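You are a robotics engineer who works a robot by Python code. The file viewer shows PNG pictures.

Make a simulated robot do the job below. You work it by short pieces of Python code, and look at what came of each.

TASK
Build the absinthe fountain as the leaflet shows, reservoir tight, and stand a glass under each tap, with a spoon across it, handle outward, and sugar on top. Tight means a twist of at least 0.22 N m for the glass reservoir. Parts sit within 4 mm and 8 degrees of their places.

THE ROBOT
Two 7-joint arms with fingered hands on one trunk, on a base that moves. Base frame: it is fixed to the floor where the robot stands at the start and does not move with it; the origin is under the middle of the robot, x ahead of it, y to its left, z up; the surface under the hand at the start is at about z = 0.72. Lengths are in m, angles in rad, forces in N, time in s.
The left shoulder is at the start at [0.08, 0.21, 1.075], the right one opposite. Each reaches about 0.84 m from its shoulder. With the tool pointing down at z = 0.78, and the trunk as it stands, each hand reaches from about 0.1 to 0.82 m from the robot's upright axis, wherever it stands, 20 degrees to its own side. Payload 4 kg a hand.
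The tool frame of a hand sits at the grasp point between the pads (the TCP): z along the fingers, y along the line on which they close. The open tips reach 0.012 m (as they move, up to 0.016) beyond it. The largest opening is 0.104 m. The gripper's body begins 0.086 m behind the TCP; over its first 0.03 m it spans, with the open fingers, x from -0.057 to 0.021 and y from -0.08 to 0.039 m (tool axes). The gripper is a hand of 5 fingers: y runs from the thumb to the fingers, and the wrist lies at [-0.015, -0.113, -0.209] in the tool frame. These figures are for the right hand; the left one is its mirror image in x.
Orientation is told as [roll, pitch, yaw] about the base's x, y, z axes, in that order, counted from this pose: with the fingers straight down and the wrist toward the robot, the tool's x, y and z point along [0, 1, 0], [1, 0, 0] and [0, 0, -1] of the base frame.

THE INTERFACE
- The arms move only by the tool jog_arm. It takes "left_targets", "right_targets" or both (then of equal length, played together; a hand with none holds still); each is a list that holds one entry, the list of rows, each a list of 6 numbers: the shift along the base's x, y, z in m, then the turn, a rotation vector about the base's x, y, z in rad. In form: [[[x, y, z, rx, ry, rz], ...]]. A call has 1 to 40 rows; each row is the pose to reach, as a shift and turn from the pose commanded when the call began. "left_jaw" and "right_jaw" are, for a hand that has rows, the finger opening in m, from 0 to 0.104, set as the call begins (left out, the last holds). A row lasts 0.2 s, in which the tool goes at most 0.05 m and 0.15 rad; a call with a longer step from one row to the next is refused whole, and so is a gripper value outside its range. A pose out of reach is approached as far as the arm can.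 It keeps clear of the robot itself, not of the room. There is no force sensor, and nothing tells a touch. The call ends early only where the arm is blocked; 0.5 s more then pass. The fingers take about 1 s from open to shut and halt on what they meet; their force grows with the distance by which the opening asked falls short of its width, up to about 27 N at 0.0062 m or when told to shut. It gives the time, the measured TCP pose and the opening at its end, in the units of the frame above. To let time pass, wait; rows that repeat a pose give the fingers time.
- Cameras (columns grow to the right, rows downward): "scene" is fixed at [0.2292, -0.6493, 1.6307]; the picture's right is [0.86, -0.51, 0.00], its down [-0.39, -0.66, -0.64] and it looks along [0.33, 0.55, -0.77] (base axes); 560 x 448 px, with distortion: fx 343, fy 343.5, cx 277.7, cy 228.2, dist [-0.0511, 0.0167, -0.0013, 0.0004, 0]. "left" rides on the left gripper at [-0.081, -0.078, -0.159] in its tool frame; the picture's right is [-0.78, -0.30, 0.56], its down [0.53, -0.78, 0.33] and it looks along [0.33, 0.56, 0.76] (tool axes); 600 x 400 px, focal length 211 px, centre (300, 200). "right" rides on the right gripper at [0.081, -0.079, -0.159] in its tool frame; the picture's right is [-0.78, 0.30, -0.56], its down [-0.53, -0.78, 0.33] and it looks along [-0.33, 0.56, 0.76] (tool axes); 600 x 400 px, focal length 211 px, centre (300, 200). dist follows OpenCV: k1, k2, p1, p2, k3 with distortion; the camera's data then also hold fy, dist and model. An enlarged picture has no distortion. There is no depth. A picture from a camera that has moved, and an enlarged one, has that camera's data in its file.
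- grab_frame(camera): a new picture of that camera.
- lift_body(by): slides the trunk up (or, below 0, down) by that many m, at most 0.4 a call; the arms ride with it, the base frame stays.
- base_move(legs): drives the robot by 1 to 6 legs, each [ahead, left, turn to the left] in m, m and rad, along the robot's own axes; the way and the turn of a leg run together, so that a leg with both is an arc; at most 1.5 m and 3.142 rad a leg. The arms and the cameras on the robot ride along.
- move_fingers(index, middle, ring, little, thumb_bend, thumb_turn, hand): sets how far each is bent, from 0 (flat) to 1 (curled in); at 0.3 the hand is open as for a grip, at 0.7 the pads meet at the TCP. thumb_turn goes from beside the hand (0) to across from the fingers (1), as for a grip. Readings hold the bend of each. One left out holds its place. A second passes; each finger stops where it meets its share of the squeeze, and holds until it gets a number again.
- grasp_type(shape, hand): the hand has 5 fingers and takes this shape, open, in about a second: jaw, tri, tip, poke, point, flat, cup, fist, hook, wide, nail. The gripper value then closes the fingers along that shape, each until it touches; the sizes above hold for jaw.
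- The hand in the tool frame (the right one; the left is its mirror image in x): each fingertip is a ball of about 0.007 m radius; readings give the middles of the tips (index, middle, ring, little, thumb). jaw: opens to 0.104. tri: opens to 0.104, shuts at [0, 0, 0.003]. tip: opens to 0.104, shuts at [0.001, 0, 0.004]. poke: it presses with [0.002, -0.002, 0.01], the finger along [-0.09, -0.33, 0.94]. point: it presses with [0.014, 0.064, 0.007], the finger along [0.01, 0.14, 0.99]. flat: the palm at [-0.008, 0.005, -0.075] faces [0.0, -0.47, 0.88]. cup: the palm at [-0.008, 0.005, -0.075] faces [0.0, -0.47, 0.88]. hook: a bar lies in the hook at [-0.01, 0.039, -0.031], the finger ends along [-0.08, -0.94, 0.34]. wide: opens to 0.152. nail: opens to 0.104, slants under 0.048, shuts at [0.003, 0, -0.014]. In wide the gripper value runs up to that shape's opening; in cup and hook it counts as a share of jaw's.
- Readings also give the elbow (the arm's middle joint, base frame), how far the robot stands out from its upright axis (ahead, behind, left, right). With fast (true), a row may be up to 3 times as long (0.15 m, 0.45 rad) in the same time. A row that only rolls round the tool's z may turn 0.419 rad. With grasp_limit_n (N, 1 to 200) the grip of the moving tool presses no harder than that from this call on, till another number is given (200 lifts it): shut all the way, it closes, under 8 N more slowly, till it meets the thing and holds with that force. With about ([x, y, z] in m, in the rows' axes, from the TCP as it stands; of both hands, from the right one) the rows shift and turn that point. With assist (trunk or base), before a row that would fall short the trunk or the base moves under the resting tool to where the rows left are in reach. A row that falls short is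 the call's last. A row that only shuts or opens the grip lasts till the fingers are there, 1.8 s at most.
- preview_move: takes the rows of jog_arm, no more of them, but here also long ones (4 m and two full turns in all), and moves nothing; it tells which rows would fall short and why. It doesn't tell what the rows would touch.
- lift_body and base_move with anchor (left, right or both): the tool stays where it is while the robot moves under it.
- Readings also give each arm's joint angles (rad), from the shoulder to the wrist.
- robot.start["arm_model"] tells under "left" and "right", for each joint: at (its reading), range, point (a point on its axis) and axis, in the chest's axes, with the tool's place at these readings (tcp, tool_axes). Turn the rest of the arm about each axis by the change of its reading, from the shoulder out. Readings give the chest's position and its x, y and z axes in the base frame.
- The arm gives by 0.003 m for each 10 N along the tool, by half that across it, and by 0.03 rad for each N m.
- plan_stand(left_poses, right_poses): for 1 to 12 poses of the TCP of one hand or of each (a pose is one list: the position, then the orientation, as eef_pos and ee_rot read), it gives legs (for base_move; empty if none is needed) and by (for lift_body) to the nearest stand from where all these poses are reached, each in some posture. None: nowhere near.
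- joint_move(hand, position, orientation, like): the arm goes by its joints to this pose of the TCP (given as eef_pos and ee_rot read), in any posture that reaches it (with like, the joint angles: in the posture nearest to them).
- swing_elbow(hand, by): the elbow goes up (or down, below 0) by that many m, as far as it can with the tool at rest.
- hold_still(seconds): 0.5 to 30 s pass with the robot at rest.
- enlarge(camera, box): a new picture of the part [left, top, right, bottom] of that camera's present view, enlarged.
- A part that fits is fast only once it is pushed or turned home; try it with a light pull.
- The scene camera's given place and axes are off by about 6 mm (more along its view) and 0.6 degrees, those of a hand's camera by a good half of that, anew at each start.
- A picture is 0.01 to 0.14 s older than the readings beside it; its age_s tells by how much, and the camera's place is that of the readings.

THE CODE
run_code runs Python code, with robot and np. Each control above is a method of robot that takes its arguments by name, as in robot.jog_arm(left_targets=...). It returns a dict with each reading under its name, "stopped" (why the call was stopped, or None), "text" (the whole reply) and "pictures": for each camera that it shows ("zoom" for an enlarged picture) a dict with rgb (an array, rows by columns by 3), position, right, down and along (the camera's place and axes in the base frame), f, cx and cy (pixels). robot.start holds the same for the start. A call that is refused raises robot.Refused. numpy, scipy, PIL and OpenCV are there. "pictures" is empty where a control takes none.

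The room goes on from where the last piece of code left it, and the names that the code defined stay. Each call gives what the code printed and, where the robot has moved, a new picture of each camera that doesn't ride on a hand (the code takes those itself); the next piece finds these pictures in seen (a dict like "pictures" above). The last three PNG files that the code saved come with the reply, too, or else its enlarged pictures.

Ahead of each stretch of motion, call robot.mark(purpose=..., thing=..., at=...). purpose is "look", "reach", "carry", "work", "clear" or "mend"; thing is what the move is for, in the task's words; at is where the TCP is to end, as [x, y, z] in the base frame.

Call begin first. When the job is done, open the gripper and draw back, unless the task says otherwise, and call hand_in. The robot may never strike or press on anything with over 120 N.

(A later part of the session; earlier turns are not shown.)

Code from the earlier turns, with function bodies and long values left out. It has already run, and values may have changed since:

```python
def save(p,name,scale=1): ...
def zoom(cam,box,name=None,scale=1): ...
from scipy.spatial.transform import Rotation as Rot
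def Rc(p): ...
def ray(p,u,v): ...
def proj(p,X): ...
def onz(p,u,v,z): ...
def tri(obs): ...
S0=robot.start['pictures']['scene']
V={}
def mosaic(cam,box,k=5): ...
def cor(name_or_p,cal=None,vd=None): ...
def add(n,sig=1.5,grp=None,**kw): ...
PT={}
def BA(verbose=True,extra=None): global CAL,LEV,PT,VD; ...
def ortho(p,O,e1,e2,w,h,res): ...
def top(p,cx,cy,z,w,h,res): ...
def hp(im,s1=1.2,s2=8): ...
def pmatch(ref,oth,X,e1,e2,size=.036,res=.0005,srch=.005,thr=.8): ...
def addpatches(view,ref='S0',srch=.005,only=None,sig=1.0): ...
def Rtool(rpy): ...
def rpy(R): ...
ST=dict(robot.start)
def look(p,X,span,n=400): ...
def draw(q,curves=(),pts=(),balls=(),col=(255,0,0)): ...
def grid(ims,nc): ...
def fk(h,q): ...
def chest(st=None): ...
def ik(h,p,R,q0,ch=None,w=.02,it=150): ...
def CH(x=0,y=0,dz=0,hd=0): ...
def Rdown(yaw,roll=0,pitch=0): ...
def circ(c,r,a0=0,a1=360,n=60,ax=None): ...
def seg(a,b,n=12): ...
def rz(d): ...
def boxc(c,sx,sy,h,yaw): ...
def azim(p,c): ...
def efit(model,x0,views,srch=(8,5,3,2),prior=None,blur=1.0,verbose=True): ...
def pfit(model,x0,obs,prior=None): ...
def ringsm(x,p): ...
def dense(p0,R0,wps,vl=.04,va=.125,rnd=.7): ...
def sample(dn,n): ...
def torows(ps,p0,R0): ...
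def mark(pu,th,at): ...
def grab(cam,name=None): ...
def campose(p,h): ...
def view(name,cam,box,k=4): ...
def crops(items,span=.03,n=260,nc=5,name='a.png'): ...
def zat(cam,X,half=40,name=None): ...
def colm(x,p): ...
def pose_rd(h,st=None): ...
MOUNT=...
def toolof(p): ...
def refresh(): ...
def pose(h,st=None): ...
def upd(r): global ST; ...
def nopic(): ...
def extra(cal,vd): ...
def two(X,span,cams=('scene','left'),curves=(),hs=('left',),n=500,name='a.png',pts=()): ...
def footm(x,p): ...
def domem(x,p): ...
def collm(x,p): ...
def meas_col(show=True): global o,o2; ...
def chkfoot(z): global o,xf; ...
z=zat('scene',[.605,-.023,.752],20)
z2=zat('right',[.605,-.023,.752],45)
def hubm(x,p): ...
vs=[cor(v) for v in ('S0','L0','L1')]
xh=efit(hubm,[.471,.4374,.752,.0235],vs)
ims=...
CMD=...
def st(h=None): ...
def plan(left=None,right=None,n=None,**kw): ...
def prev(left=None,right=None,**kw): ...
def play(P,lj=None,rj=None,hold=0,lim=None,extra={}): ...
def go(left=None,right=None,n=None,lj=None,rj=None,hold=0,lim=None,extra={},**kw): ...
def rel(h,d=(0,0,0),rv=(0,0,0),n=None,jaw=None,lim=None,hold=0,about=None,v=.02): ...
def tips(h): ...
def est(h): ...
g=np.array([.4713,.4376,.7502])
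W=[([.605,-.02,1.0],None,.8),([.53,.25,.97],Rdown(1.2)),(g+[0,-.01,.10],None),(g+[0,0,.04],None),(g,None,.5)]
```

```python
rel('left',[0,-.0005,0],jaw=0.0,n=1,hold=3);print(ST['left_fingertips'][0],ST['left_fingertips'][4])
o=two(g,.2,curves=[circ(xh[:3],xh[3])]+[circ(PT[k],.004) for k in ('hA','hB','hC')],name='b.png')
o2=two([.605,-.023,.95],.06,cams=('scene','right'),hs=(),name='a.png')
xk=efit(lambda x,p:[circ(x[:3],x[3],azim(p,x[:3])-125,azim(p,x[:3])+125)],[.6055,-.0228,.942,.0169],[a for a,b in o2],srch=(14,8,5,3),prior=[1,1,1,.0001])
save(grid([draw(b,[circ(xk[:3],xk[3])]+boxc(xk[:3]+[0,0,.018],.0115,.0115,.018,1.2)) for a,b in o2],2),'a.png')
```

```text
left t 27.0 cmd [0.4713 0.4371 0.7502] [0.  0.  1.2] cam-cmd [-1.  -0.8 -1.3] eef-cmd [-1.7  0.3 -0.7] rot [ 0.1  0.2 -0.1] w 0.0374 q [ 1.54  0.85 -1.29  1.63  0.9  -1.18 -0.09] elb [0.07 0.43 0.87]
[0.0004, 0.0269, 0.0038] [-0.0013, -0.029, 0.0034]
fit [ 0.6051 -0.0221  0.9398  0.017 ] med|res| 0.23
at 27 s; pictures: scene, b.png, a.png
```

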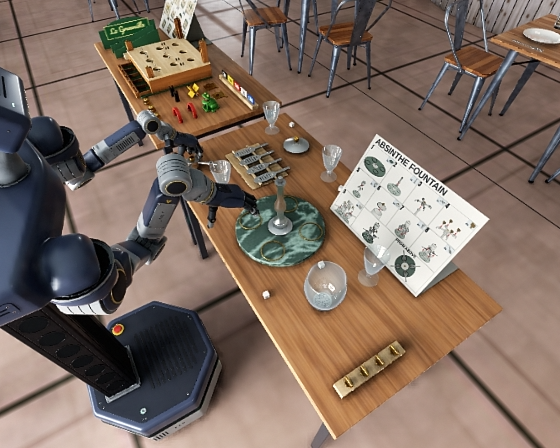

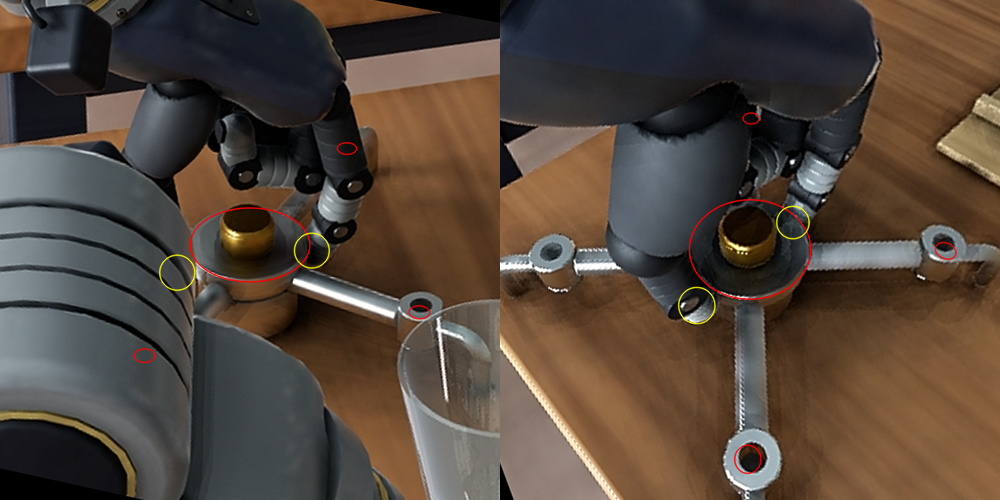

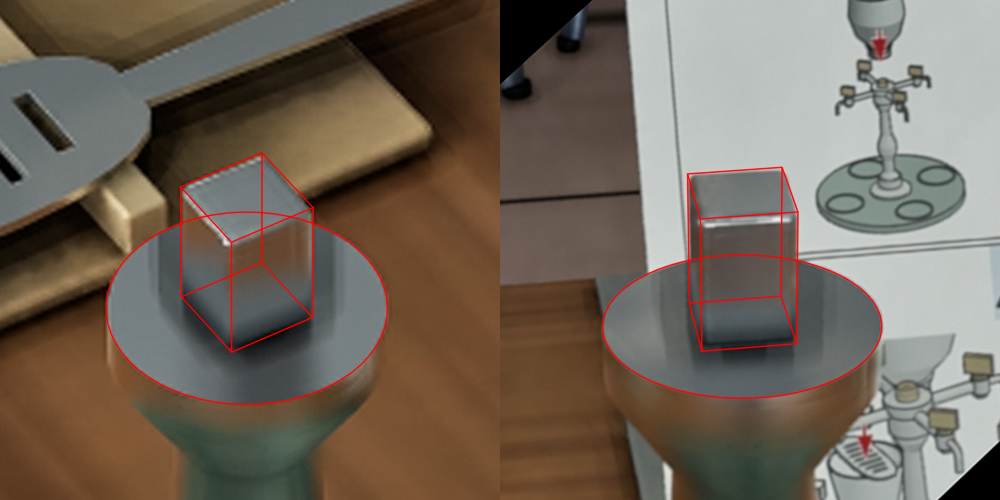

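```python
COL=xk[:3].copy()
hov=np.array([COL[0],COL[1],.996])
mark('carry','manifold',hov-[0,0,.026])
W=[(g+[0,0,.05],None,.6),([.49,.41,.93],None),([.56,.20,1.015],None),(hov+[0,.02,.017],None),(hov,None,.5)]
go(left=W,vl=.037,hold=1)
def manpts(x):
    R=Rot.from_euler('xyz',x[3:6],degrees=True).as_matrix()
    return np.array(x[:3]),R,[x[:3]+R@[.0778*np.cos(a),.0778*np.sin(a),-.0018] for a in np.radians([45,135,225,315])]
def manm(x,p):
    c,R,H=manpts(x);a=azim(p,c)
    return [circ(c,.0239,a-60,a+60,30,ax=R[:,2])]+[circ(h,r,n=24,ax=R[:,2]) for k,h in enumerate(H) if k in VIS[p['cam']] for r in (.004,.0085)]
VIS=dict(scene=(0,1,2,3),left=(0,1,2,3),right=(0,1,2,3))
xm=np.r_[hov+[0,0,.003],0,0,1.2]
o=two(hov-[0,0,.01],.22,cams=('scene','left','right'),hs=(),n=600,curves=manm(xm,dict(S0,cam='scene')))
```

```text
left t 32.3 cmd [ 0.6051 -0.0221  0.996 ] [0.  0.  1.2] cam-cmd [-0.1  1.4 -1.3] eef-cmd [ 0.8  0.4 -0.2] rot [-0.2 -0.2  0.1] w 0.0349 q [ 0.07  1.65 -1.19  1.17  0.91 -1.62  1.  ] elb [0.38 0.25 1.09]
at 32 s; pictures: scene, a.png
```

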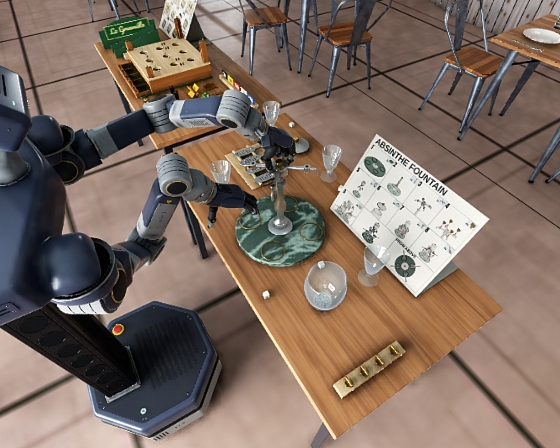

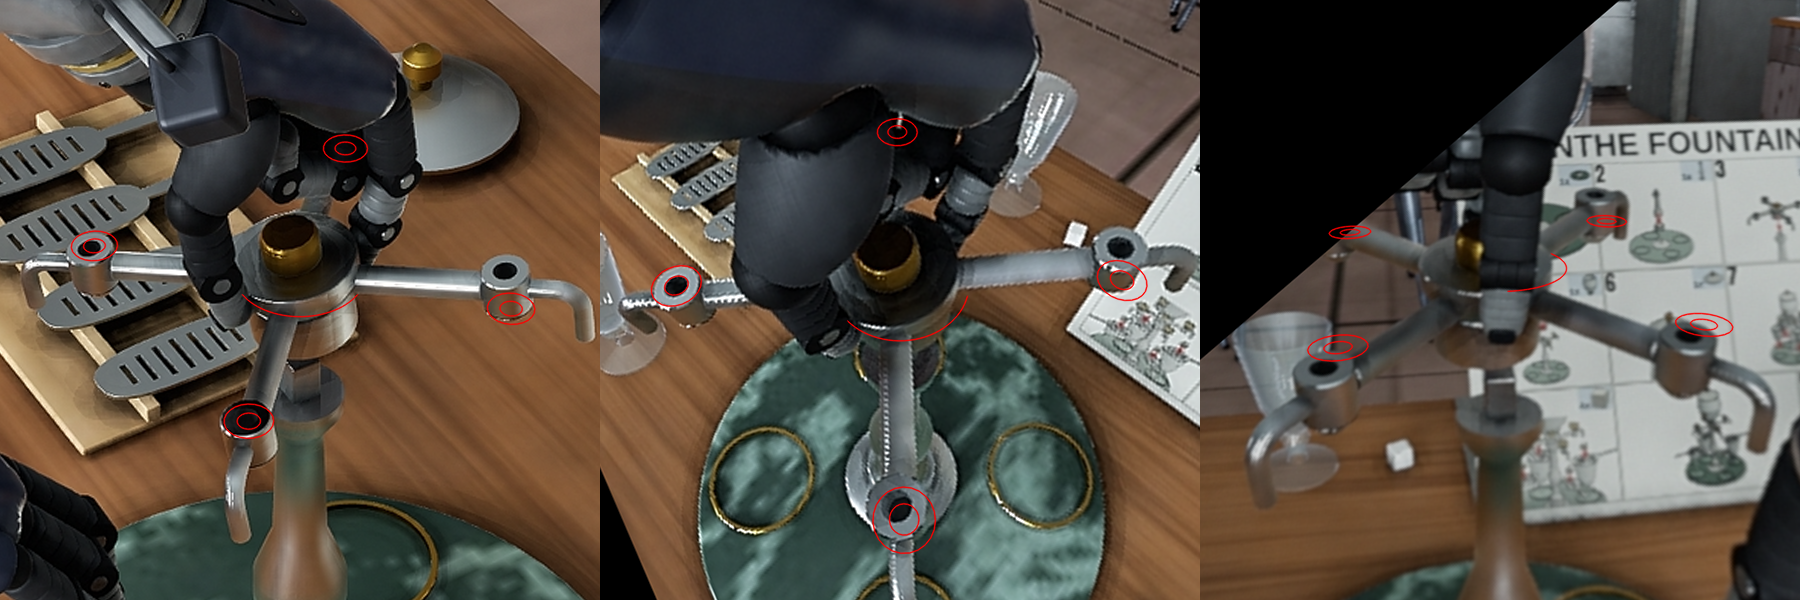

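```python
obs=[(o[0][1],91,250),(o[0][1],248,418),(o[0][1],505,270),(o[1][1],75,287),(o[1][1],299,510),(o[1][1],519,247),(o[2][1],124,368),(o[2][1],486,335),(o[2][1],396,192)]
xm=pfit(lambda x:manpts(x)[2][1:]*3,xm,obs)
VIS=dict(scene=(1,2,3),left=(1,2,3),right=(1,2,3))
c,R,H=manpts(xm);bot=c-R[:,2]*.0345;print('bottom',bot)
print(ST['left_fingertips'][0],ST['left_fingertips'][4],R.T@(tips('left')[0]-c),R.T@(tips('left')[4]-c))
cv_=[circ(bot,.02,ax=R[:,2]),circ(c,.0239,ax=R[:,2]),circ(c-R[:,2]*.013,.0239,ax=R[:,2]),circ(COL,.017)]
o2=two(hov-[0,0,.02],.10,cams=('scene','left','right'),n=500,curves=cv_)
```

```text
pfit [ 0.605  -0.0171  1.0025 -1.0218 -8.9565  2.1418] res [-1.   1.6 -1.3  2.4 -1.2  1.2  1.   0.5 -1.6 -3.7  1.4 -0.3  1.1 -1.7  1.5 -0.5 -1.7 -0.4]
bottom [ 0.6104 -0.0175  0.9684]
[0.0004, 0.025, 0.0029] [0.0008, -0.0275, 0.0031] [ 0.0234 -0.0038 -0.014 ] [-0.0285 -0.0028 -0.0062]
at 32 s; pictures: a.png
```

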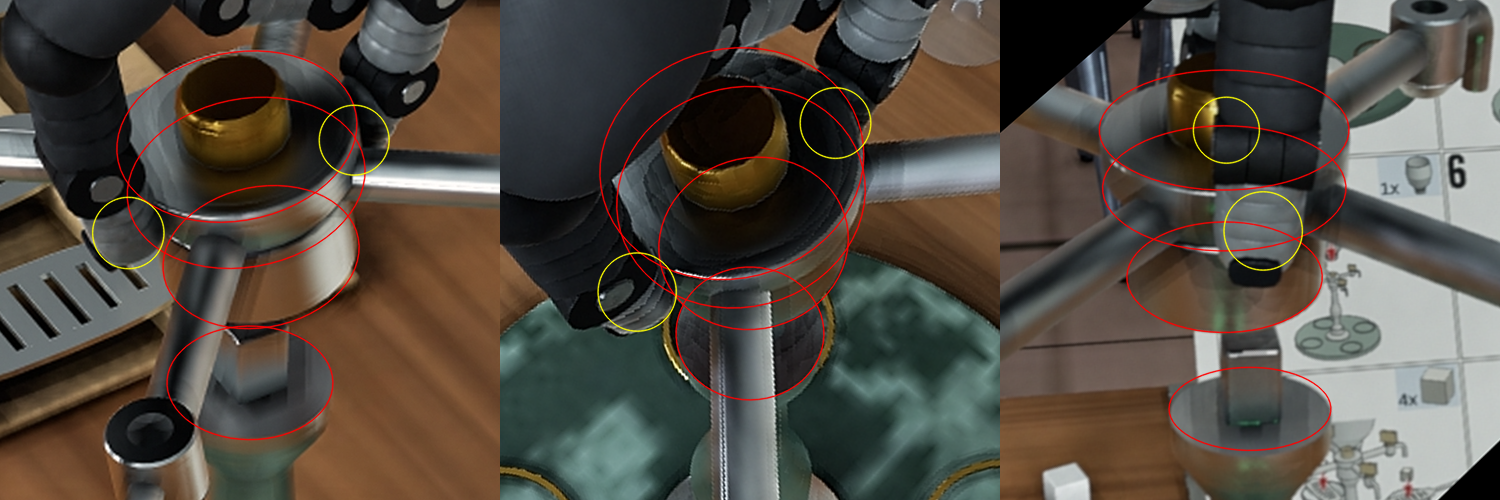

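```python
rv=Rot.from_matrix(rz(1.2)@R.T).as_rotvec()
rel('left',np.array([COL[0],COL[1],.9615])-bot,rv,n=4,about=bot,hold=2)
xm=np.r_[COL[0],COL[1],.996,0,0,1.2]
def meas_man(x0,cams=('scene','left','right')):
    global o
    o=two(np.array(x0[:3])-[0,0,.01],.22,cams=cams,hs=(),n=600,name='a.png')
    mm=lambda x,p:manm(x,p)[1:]
    x=efit(mm,x0,[b for a,b in o],srch=(5,4,3,2,2))
    c,R,H=manpts(x);bot=c-R[:,2]*.0345;print('bottom',bot)
    save(grid([draw(b,mm(x,a)+[circ(bot,.02,ax=R[:,2]),circ(COL,.017)]) for a,b in o],3),'a.png');return x
xm=meas_man(xm)
```

```text
left t 33.5 cmd [ 0.6041 -0.0269  0.9895] [0.9 9.  0.4] cam-cmd [-1.7 -0.  -1.2] eef-cmd [-0.   1.3 -1.1] rot [-0.2 -0.1  0.2] w 0.0349 q [-0.01  1.66 -1.16  0.97  1.   -1.67  0.87] elb [0.38 0.22 1.1 ]
Traceback (most recent call last):
  File "code37", line 9, in meas_man
    x=efit(mm,x0,[b for a,b in o],srch=(5,4,3,2,2))
  File "code13", line 19, in efit
    cs=[proj(p,c) for c in model(x,p)];uv=np.vstack(cs);tg=np.vstack([np.gradient(c,axis=0) for c in cs]);tg/=np.linalg.norm(tg,axis=1)[:,None]+1e-9
                           ~~~~~^^^^^
  File "code37", line 8, in <lambda>
    mm=lambda x,p:manm(x,p)[1:]
                  ~~~~^^^^^
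  File "code35", line 12, in manm
    return [circ(c,.0239,a-60,a+60,30,ax=R[:,2])]+[circ(h,r,n=24,ax=R[:,2]) for k,h in enumerate(H) if k in VIS[p['cam']] for r in (.004,.0085)]
                                                                                                                ~^^^^^^^
KeyError: 'cam'
at 34 s; pictures: scene, a.png
```

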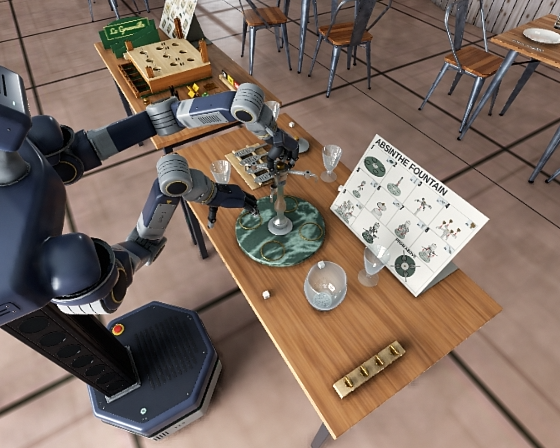

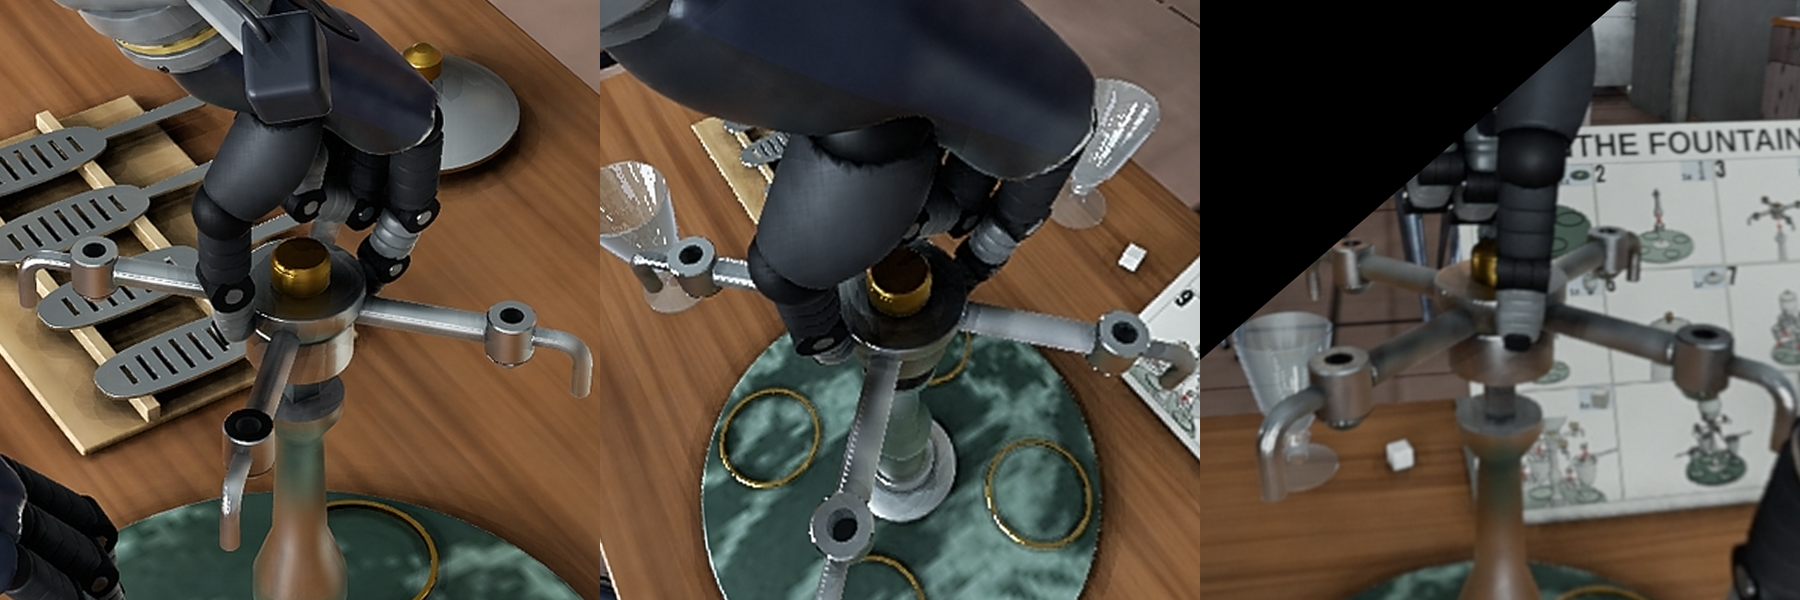

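```python
_look=look
def look(p,X,span,n=400):
    q=_look(p,X,span,n);q['cam']=p.get('cam');return q
xm=meas_man(xm)
c,R,H=manpts(xm);bot=c-R[:,2]*.0345
o2=two([COL[0],COL[1],.955],.07,cams=('scene','right'),hs=(),n=600,curves=[circ(bot,.02,ax=R[:,2]),circ(COL,.017)],name='b.png')
```

```text
fit [ 0.6043 -0.0227  0.9956 -0.3474  0.5397  1.0408] med|res| 0.57
bottom [ 0.604  -0.0229  0.9611]
at 34 s; pictures: a.png, b.png
```

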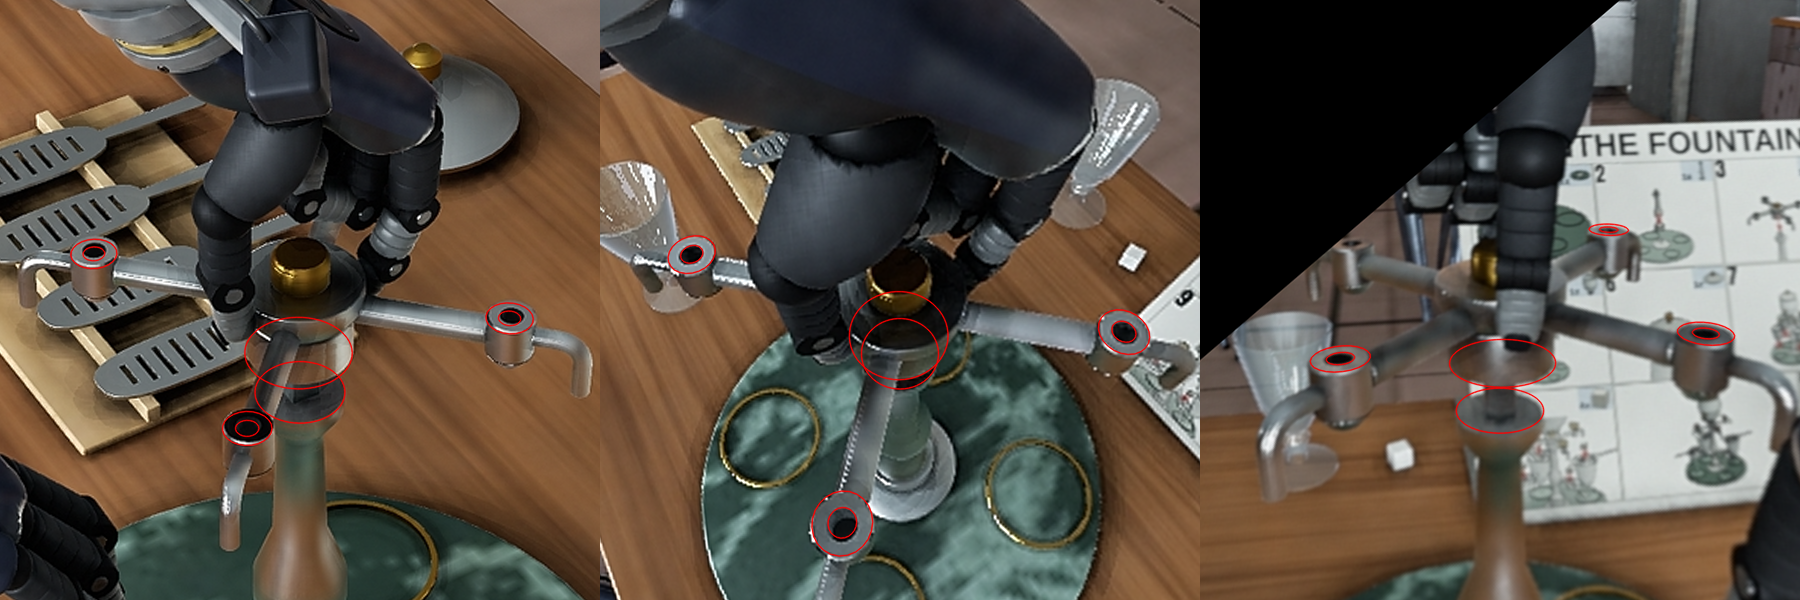

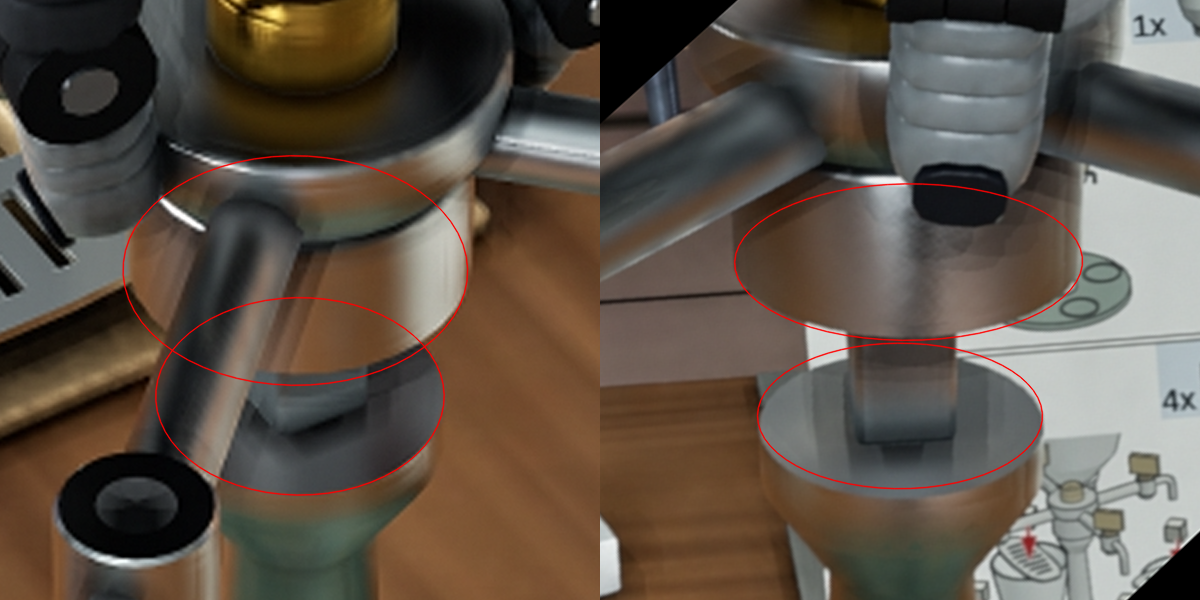

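```python
rel('left',[.0007,.0007,-.011],n=4,hold=1)
xm=meas_man(np.r_[COL[0],COL[1],.985,0,0,1.2])
```

```text
left t 35.0 cmd [ 0.6048 -0.0262  0.9785] [0.9 9.  0.4] cam-cmd [-1.7  1.2 -0.1] eef-cmd [-0.1 -0.6 -0.8] rot [-0.1 -0.2  0.4] w 0.0344 q [-0.01  1.64 -1.16  0.98  0.98 -1.66  0.88] elb [0.38 0.23 1.1 ]
fit [ 0.6056 -0.0211  0.9852 -0.3451  0.7462  1.4814] med|res| 0.58
bottom [ 0.6051 -0.0213  0.9507]
at 35 s; pictures: scene, a.png
```

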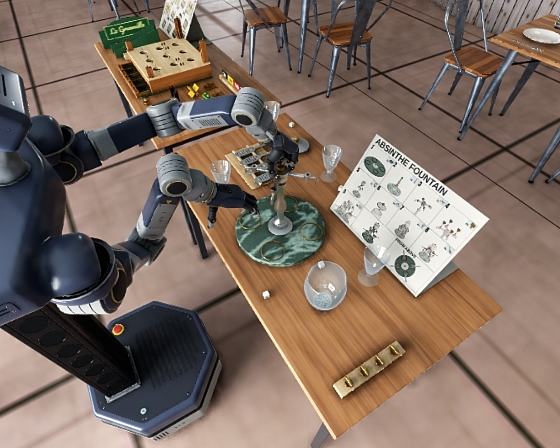

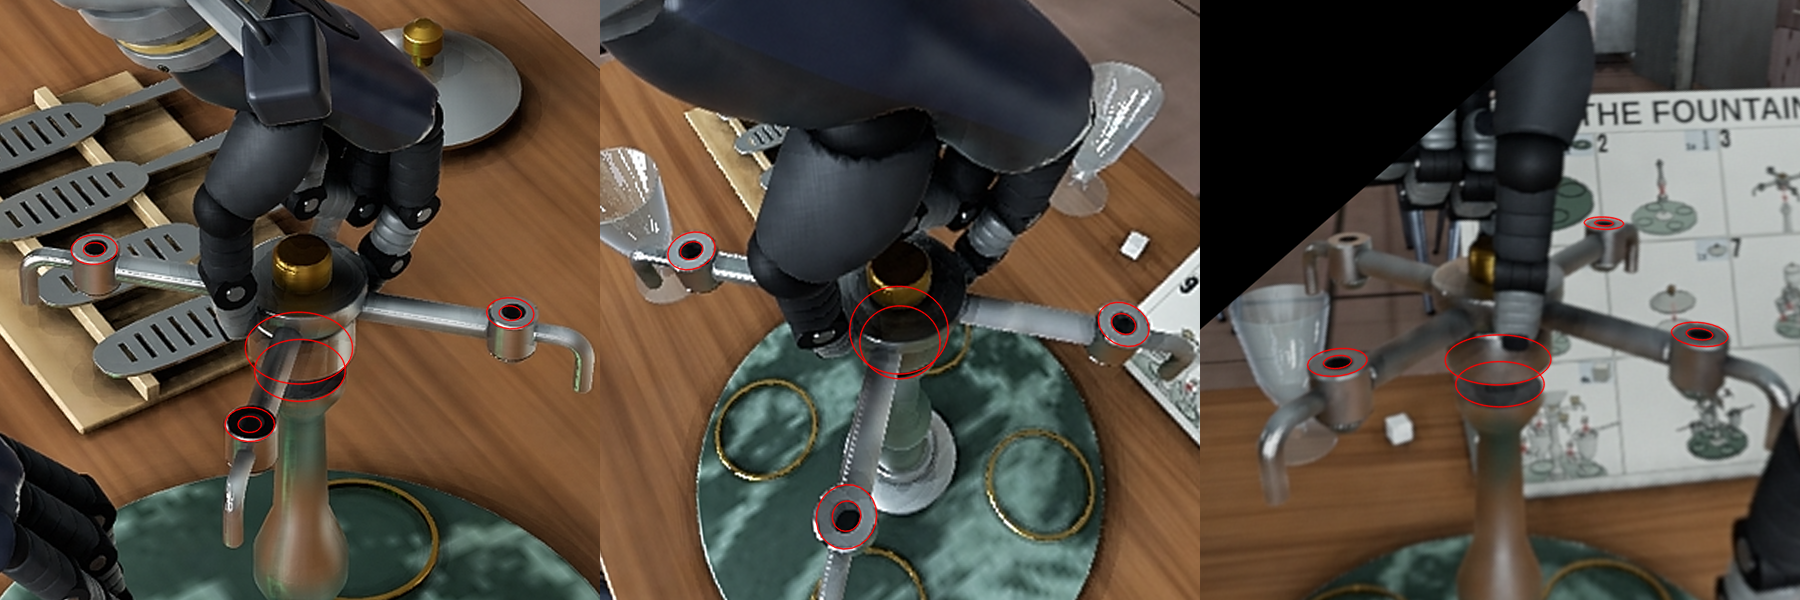

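```python
mark('work','manifold',[.6048,-.0266,.963])
rel('left',[0,-.0005,-.016],n=5,hold=1)
xm=meas_man(np.r_[COL[0],COL[1],.9745,0,0,1.2])
o2=two([COL[0],COL[1],.945],.07,cams=('scene','right'),hs=(),n=500,name='b.png')
```

```text
left t 36.3 cmd [ 0.6048 -0.0267  0.9625] [0.9 9.  0.4] cam-cmd [-1.5  1.   2.8] eef-cmd [-1.  -0.2  3.1] rot [-0.3 -0.4  0.3] w 0.0339 q [ 0.    1.62 -1.19  1.    0.99 -1.63  0.9 ] elb [0.38 0.23 1.08]
fit [ 0.6056 -0.0224  0.9736 -0.1015  0.5097  0.5389] med|res| 0.64
bottom [ 0.6053 -0.0224  0.9391]
at 36 s; pictures: scene, a.png, b.png
```

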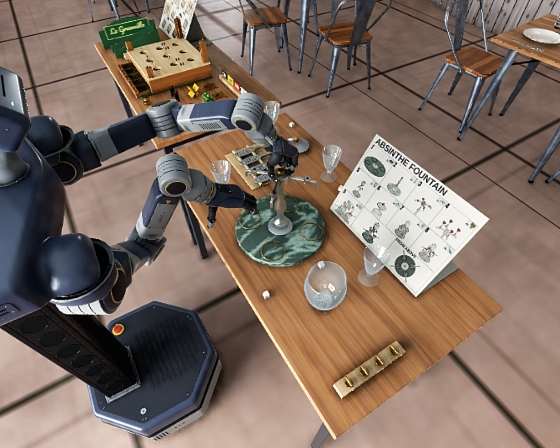

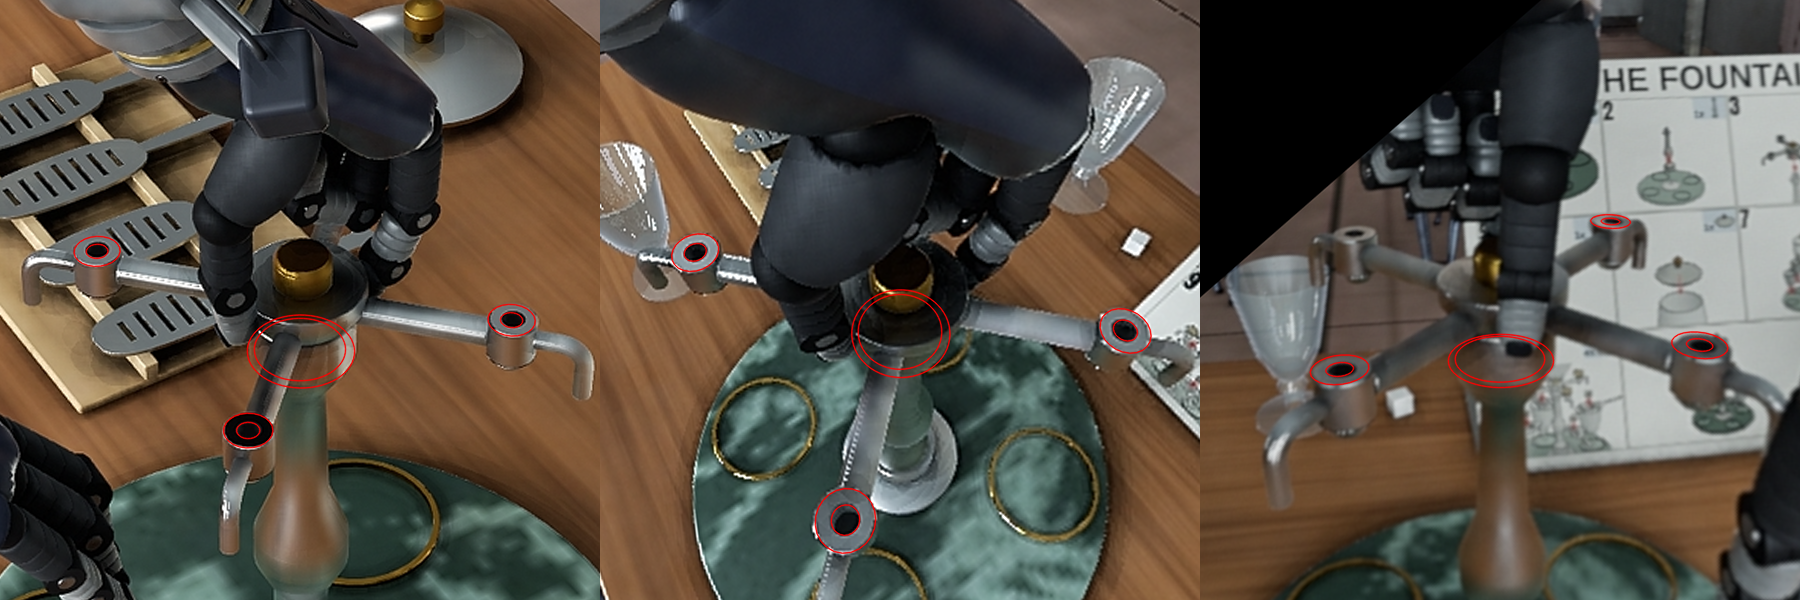

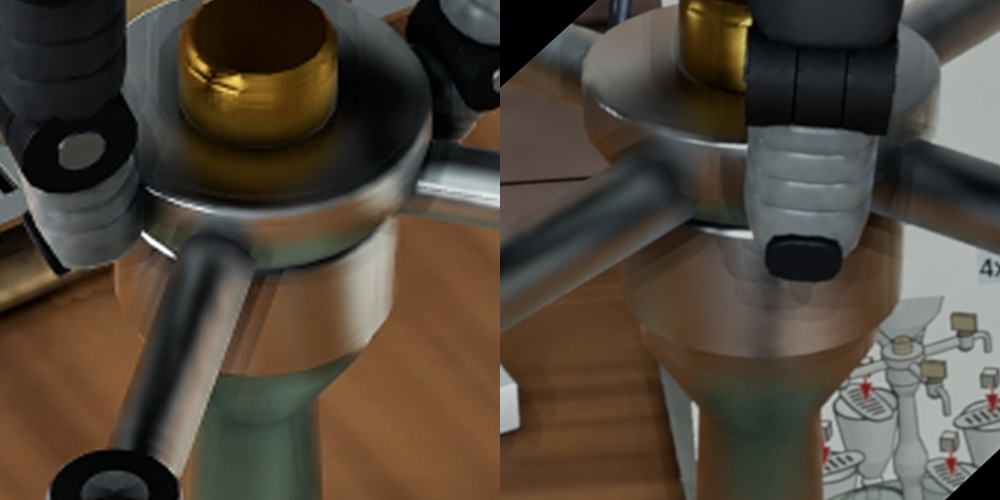

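```python
def camat(h,p,R):
    t,Rm=MOUNT[h];M=R@Rm;return dict(position=np.array(p)+R@t,right=M[:,0],down=M[:,1],along=M[:,2],f=211.3,cx=300,cy=200,cam=h)
HO=manpts(xm)[2]
for p,R in (([.55,.27,1.02],Rdown(-45,0,-20)),([.55,.27,1.02],Rdown(-30,0,-25)),([.58,.27,1.0],Rdown(-45,0,-30)),([.56,.27,1.0],Rdown(-55,0,-20))):
    c=camat('left',p,R);q,e,m,pts=ik('left',p,R,ST['left_joint angles']);print(c['position'],proj(c,HO).round(0).tolist(),round(e,4),round(m,2),pts[[3,5]].round(2).tolist())
for p in ([.65,-.53,.76],[.5,-.53,.76])+tuple(h+[0,0,.04] for h in HO):
    q,e,m,pts=ik('right',p,Rdown(1.2),ST['right_joint angles']);print(np.round(p,3),round(e,4),round(m,2),q.round(2))
Sc=cor('S0')
for z in (.755,.765): print([onz(Sc,u,v,z) for u,v in ((999,1440),(1077,1386),(1151,1333),(1223,1283))])
z=zoom('scene',[455,205,477,223],'a.png',1)
```

```text
[0.402  0.3031 1.1426] [[345.0, 125.0], [407.0, 106.0], [429.0, 58.0], [368.0, 86.0]] 0.0 0.65 [[0.21, 0.46, 0.99], [0.43, 0.41, 1.18]]
[0.3896 0.2687 1.131 ] [[388.0, 117.0], [464.0, 103.0], [513.0, 41.0], [427.0, 71.0]] 0.0 0.76 [[0.19, 0.46, 0.96], [0.39, 0.38, 1.16]]
[0.4183 0.3167 1.0985] [[366.0, 131.0], [435.0, 104.0], [459.0, 61.0], [391.0, 95.0]] 0.0 0.72 [[0.21, 0.44, 0.94], [0.45, 0.42, 1.12]]
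[0.42   0.3283 1.1226] [[322.0, 128.0], [380.0, 102.0], [392.0, 63.0], [339.0, 93.0]] 0.0 0.58 [[0.22, 0.46, 0.99], [0.47, 0.42, 1.16]]
[ 0.65 -0.53  0.76] 0.0 0.39 [ 0.47  1.24  0.88  0.42 -0.31 -1.1  -0.94]
[ 0.5  -0.53  0.76] 0.0 0.48 [ 0.24  1.08  1.25  1.22 -0.36 -1.53 -1.35]
[0.66  0.033 1.011] 0.0 0.57 [-0.76  1.6   0.89  0.78 -1.11 -1.41  0.07]
[0.55  0.032 1.012] 0.0 0.56 [-1.16  1.58  1.04  1.33 -1.35 -1.45 -0.14]
[ 0.551 -0.078  1.012] 0.0 0.52 [-1.04  1.64  1.12  1.54 -1.32 -1.46 -0.49]
[ 0.661 -0.077  1.011] 0.0 0.55 [-0.7   1.61  1.04  1.02 -1.13 -1.42 -0.26]
[array([ 0.492 , -0.5451,  0.755 ]), array([ 0.5421, -0.5446,  0.755 ]), array([ 0.5921, -0.5434,  0.755 ]), array([ 0.6421, -0.5429,  0.755 ])]
[array([ 0.4889, -0.5464,  0.765 ]), array([ 0.5385, -0.5459,  0.765 ]), array([ 0.5879, -0.5448,  0.765 ]), array([ 0.6373, -0.5442,  0.765 ])]
at 36 s; pictures: a.png
```

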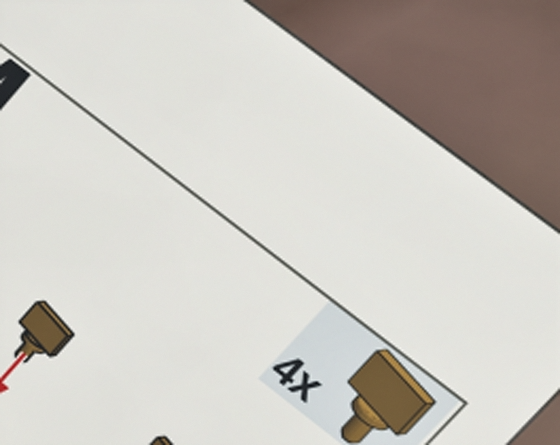

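```python
mark('clear','manifold',[.605,-.027,1.04])
rel('left',[0,0,.0035],n=1,jaw=.07,hold=1)
upd(robot.grasp_type(shape='tip',hand='right'))
k1=np.array([.491,-.5455,.815])
WL=[([.605,-.025,1.05],None,.7),([.59,.14,1.05],Rdown(-25,0,-12)),([.58,.27,1.0],Rdown(-45,0,-30))]
WR=[([.43,-.25,.94],Rdown(1.2)),([.485,-.52,.88],None),(k1,None,.7)]
mark('reach','tap key',k1-[0,0,.06])
go(left=WL,right=WR,rj=.03,hold=1)
view('R2','right',[60,60,420,380],4);view('L2','left',[280,0,560,220],5)
save(V['R2'],'a.png',.7);save(V['L2'],'b.png',.7)
```

```text
left t 37.2 cmd [ 0.6048 -0.0267  0.966 ] [0.9 9.  0.4] cam-cmd [-1.3  0.1 -1. ] eef-cmd [-0.8 -0.2  0. ] rot [-0.   0.   0.2] w 0.0499 q [-0.    1.63 -1.19  0.99  0.99 -1.63  0.9 ] elb [0.38 0.23 1.09]
left t 42.7 cmd [0.58 0.27 1.  ] [ -0. -30. -45.] cam-cmd [-0.9  0.2 -2. ] eef-cmd [-0.6  0.3 -0.3] rot [-0.2 -0.   0.3] w 0.0695 q [ 0.99  1.11 -0.72  1.45  1.6  -1.29 -0.62] elb [0.21 0.44 0.93]
right t 42.7 cmd [ 0.491  -0.5455  0.815 ] [0.  0.  1.2] cam-cmd [-0.4 -1.1  0.5] eef-cmd [-0.9 -2.3  1.4] rot [ 0.1  0.1 -0.2] w 0.0301 q [ 0.26  1.38  1.49  1.24 -0.72 -1.55 -1.51] elb [ 0.37 -0.27  1.02]
R2 cam in tool (array([ 0.0813, -0.0786, -0.159 ]), array([-0.6721,  0.6748,  2.5081]))
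L2 cam in tool (array([-0.0813, -0.0784, -0.159 ]), array([-0.6738, -0.6728, -2.5059]))
at 43 s; pictures: scene, a.png, b.png
```

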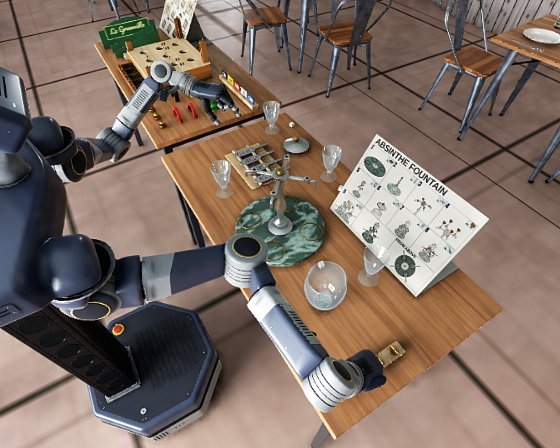

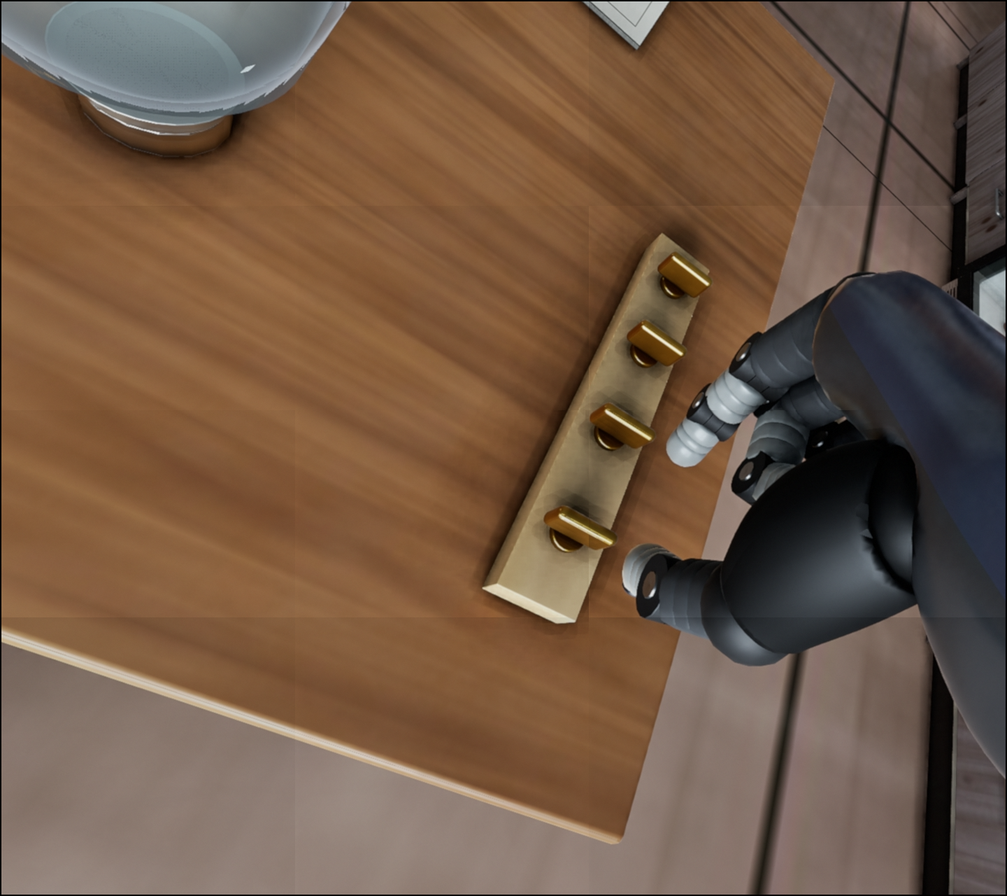

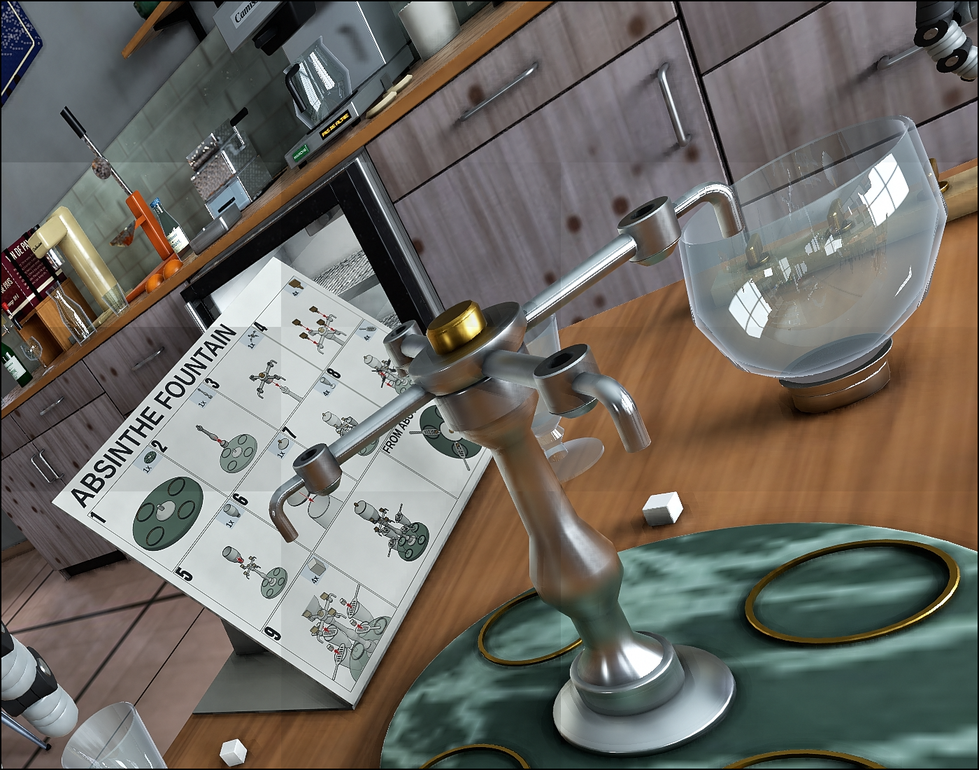

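```python
def s7(u,v): return ((u+.5)/.7-.5,(v+.5)/.7-.5)
add('rk1',2,S0=(924,1454),R2=s7(497,585),grp='rack');add('rk2',2,S0=(967,1517),R2=s7(575,620),grp='rack');add('rk3',2,S0=(1231,1239),R2=s7(662,235),grp='rack')
add('tc',3,R2=s7(622,840));add('tfr',3,S0=(1767,1088),R2=s7(835,82));add('lf3',2,S0=(1326,1024),R2=s7(637,45))
addpatches('L2',only='l');addpatches('L2',only='m')
BA(extra=extra)
print(PT['rk1'],PT['rk2'],PT['rk3'],PT['tc'],PT['tfr'])
kk=[tri([(cor('S0'),*a),(cor('R2'),*s7(*b))]) for a,b in zip(((999,1440),(1077,1386),(1151,1333),(1223,1283)),((585,525),(627,422),(662,340),(690,271)))];print(kk)
view('S1','scene',[245,150,325,200],6)
VIS=dict(scene=(0,1,2,3),left=(0,1,2,3),right=(0,1,2,3))
vs=[look(cor(v),[.605,-.022,.965],.22,900) for v in ('S1','L2')]
xm=efit(lambda x,p:manm(x,p)[1:],xm,vs,srch=(6,4,3,2))
save(grid([draw(p,manm(xm,p)[1:])[250:700] for p in vs],1),'a.png')
save(grid([look(cor(v),kk[0][0]-[0,0,.01],.06,500)['rgb'] for v in ('S0','R2')],2),'b.png')
```

```text
L2 matched 42
L2 matched 8
S0 106 med px 0.21 max 3.3 
L0 37 med px 0.45 max 2.5 [-0.0099 -0.8242  0.9528  0.3278 -0.3223 -0.9123]
R0 84 med px 0.12 max 1.8 [-0.3015  0.2905  0.0223 -0.3659  0.1996  0.0444]
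L1 15 med px 0.61 max 1.0 [-0.2535  0.5194 -0.4996 -0.0822  0.3049  0.5842]
R2 6 med px 0.67 max 0.9 [ 0.1771 -0.3717  0.0666  0.1781  0.1535  0.0943]
R1 52 med px 0.11 max 1.6 [-0.1953  0.3104 -0.0661 -0.3034 -0.1216  0.0037]
L2 50 med px 0.11 max 0.6 [-0.0257 -0.3588 -0.3553  0.2488  0.2404  0.1381]
S0a 1 med px 0.28 max 0.3 
scene [  3.    4.9  -9.3 -12.2  -5.7  -0.3] sd [2.  1.6 1.7 1.2 1.7 1.2]
left [-4.3  0.5  2.7  2.7  2.8 -3. ] sd [0.6 0.5 0.9 1.6 1.5 1.2]
right [-3.6  0.3  3.1 -6.5  3.1  2. ] sd [0.6 0.6 1.  1.6 1.7 1.3]
{'board': np.float64(0.7254091992817489), 'hole': np.float64(0.7524835588346327), 'marble': np.float64(0.737031102757607), 'rack': np.float64(0.7373223639823564), 'rb': np.float64(0.24975120816735094), 'spoon': np.float64(0.7358530445021867)} bad []
[ 0.4603 -0.5276  0.7373] [ 0.4615 -0.5626  0.7374] [ 0.6702 -0.5234  0.7373] [ 0.3989 -0.6252  0.7187] [ 1.015  -0.6126  0.7189]
[(array([ 0.4917, -0.5441,  0.7552]), [0.0005, 0.0005]), (array([ 0.5424, -0.5434,  0.7539]), [0.0003, 0.0003]), (array([ 0.5917, -0.5425,  0.7552]), [0.0004, 0.0004]), (array([ 0.642 , -0.5416,  0.755 ]), [0.0001, 0.0001])]
fit [ 0.6047 -0.0221  0.9741 -0.134  -0.0749  0.6771] med|res| 0.50
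at 43 s; pictures: a.png, b.png
```

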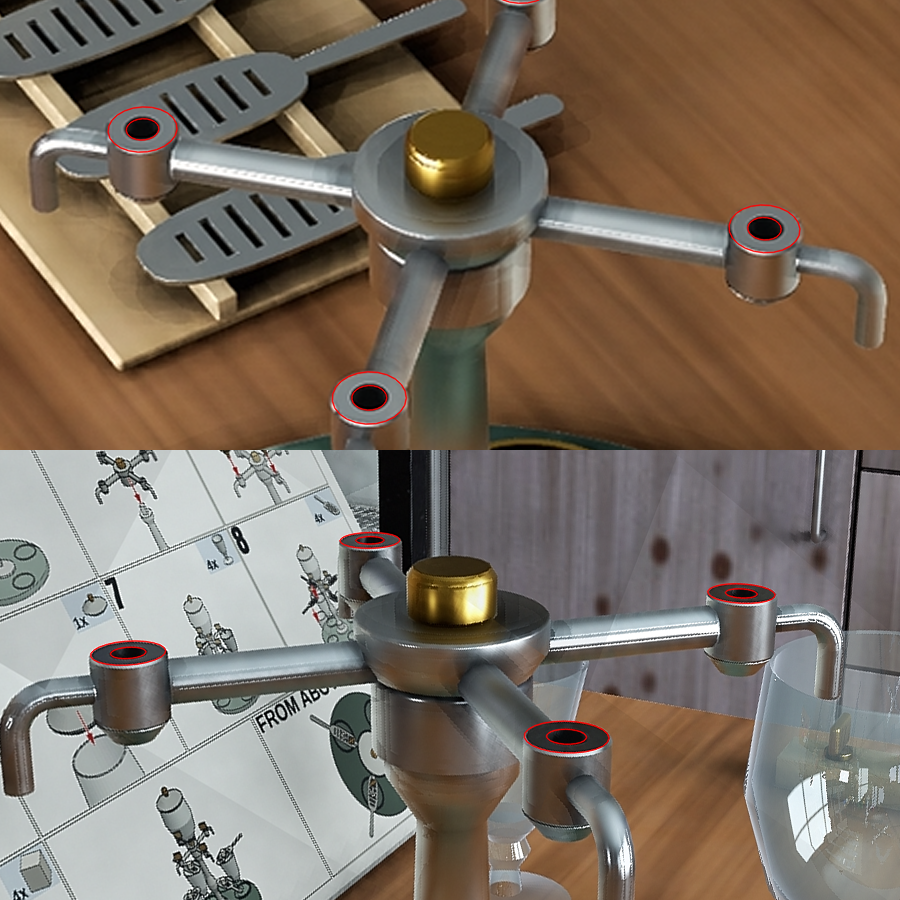

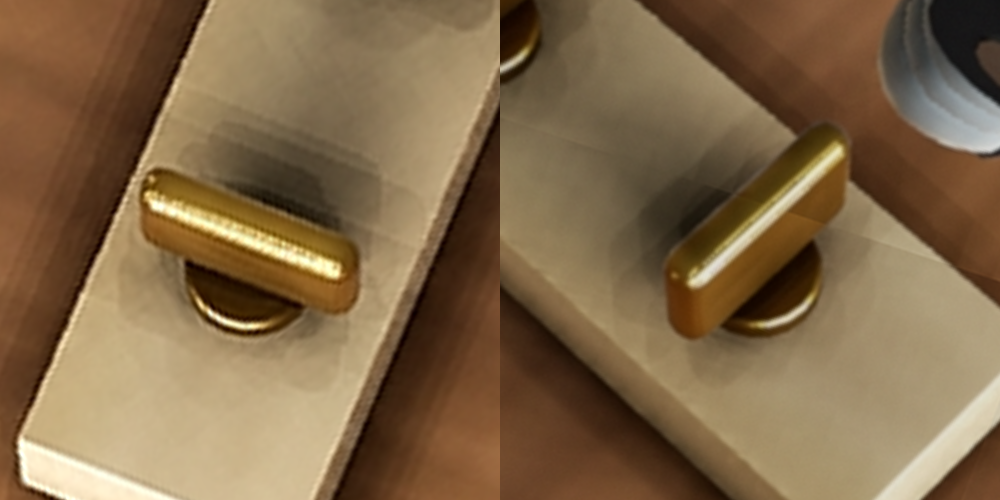

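```python
qa,qb=[look(cor(v),kk[0][0]-[0,0,.01],.06,500) for v in ('S0','R2')]
print(tri([(qa,243,277),(qb,265,280)]),tri([(qa,251,220),(qb,258,202)]))
from scipy.spatial import ConvexHull
def rbox(w,t,h,r,n=5):
    S=np.array([[np.cos(a)*np.cos(b),np.sin(a)*np.cos(b),np.sin(b)] for a in np.linspace(0,np.pi/2,n) for b in np.linspace(0,np.pi/2,n)])*r+[t/2-r,w/2-r,h/2-r]
    return np.vstack([S*[i,j,k] for i in (1,-1) for j in (1,-1) for k in (1,-1)])
def silh(p,P,n=60):
    """outline of the convex point set P as seen from p, as n 3D points at even angles"""
    uv=proj(p,P);hv=ConvexHull(uv).vertices;c=proj(p,P.mean(0))[0];A=uv[hv]-c;B=np.roll(A,-1,0);out=[]
    for a in np.linspace(0,2*np.pi,n):
        d=np.array([np.cos(a),np.sin(a)]);ca=d[0]*A[:,1]-d[1]*A[:,0];cb=d[0]*B[:,1]-d[1]*B[:,0]
        i=np.where((ca<=0)&(cb>0))[0][0];f=-ca[i]/(cb[i]-ca[i]);out.append(P[hv[i]]*(1-f)+P[hv[(i+1)%len(hv)]]*f)
    return np.array(out)
def keym0(x,p): return [silh(p,rbox(x[4],x[5],x[6],.002)@rz(x[3]).T+x[:3])]
xkey=efit(keym0,[.4917,-.5441,.752,1.1,.026,.006,.016],[qa,qb],srch=(14,8,5,3),prior=[1,1,1,3,1,1,1])
save(grid([draw(p,keym0(xkey,p)+[circ([xkey[0],xkey[1],.739],.0075)]) for p in (qa,qb)],2),'a.png')
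```

```text
(array([ 0.4893, -0.5442,  0.7405]), [0.0002, 0.0002]) (array([ 0.491 , -0.5445,  0.7582]), [0.0003, 0.0003])
fit [ 0.491  -0.5445  0.7504  1.1645  0.0271  0.0057  0.0176] med|res| 0.70
at 43 s; pictures: a.png
```

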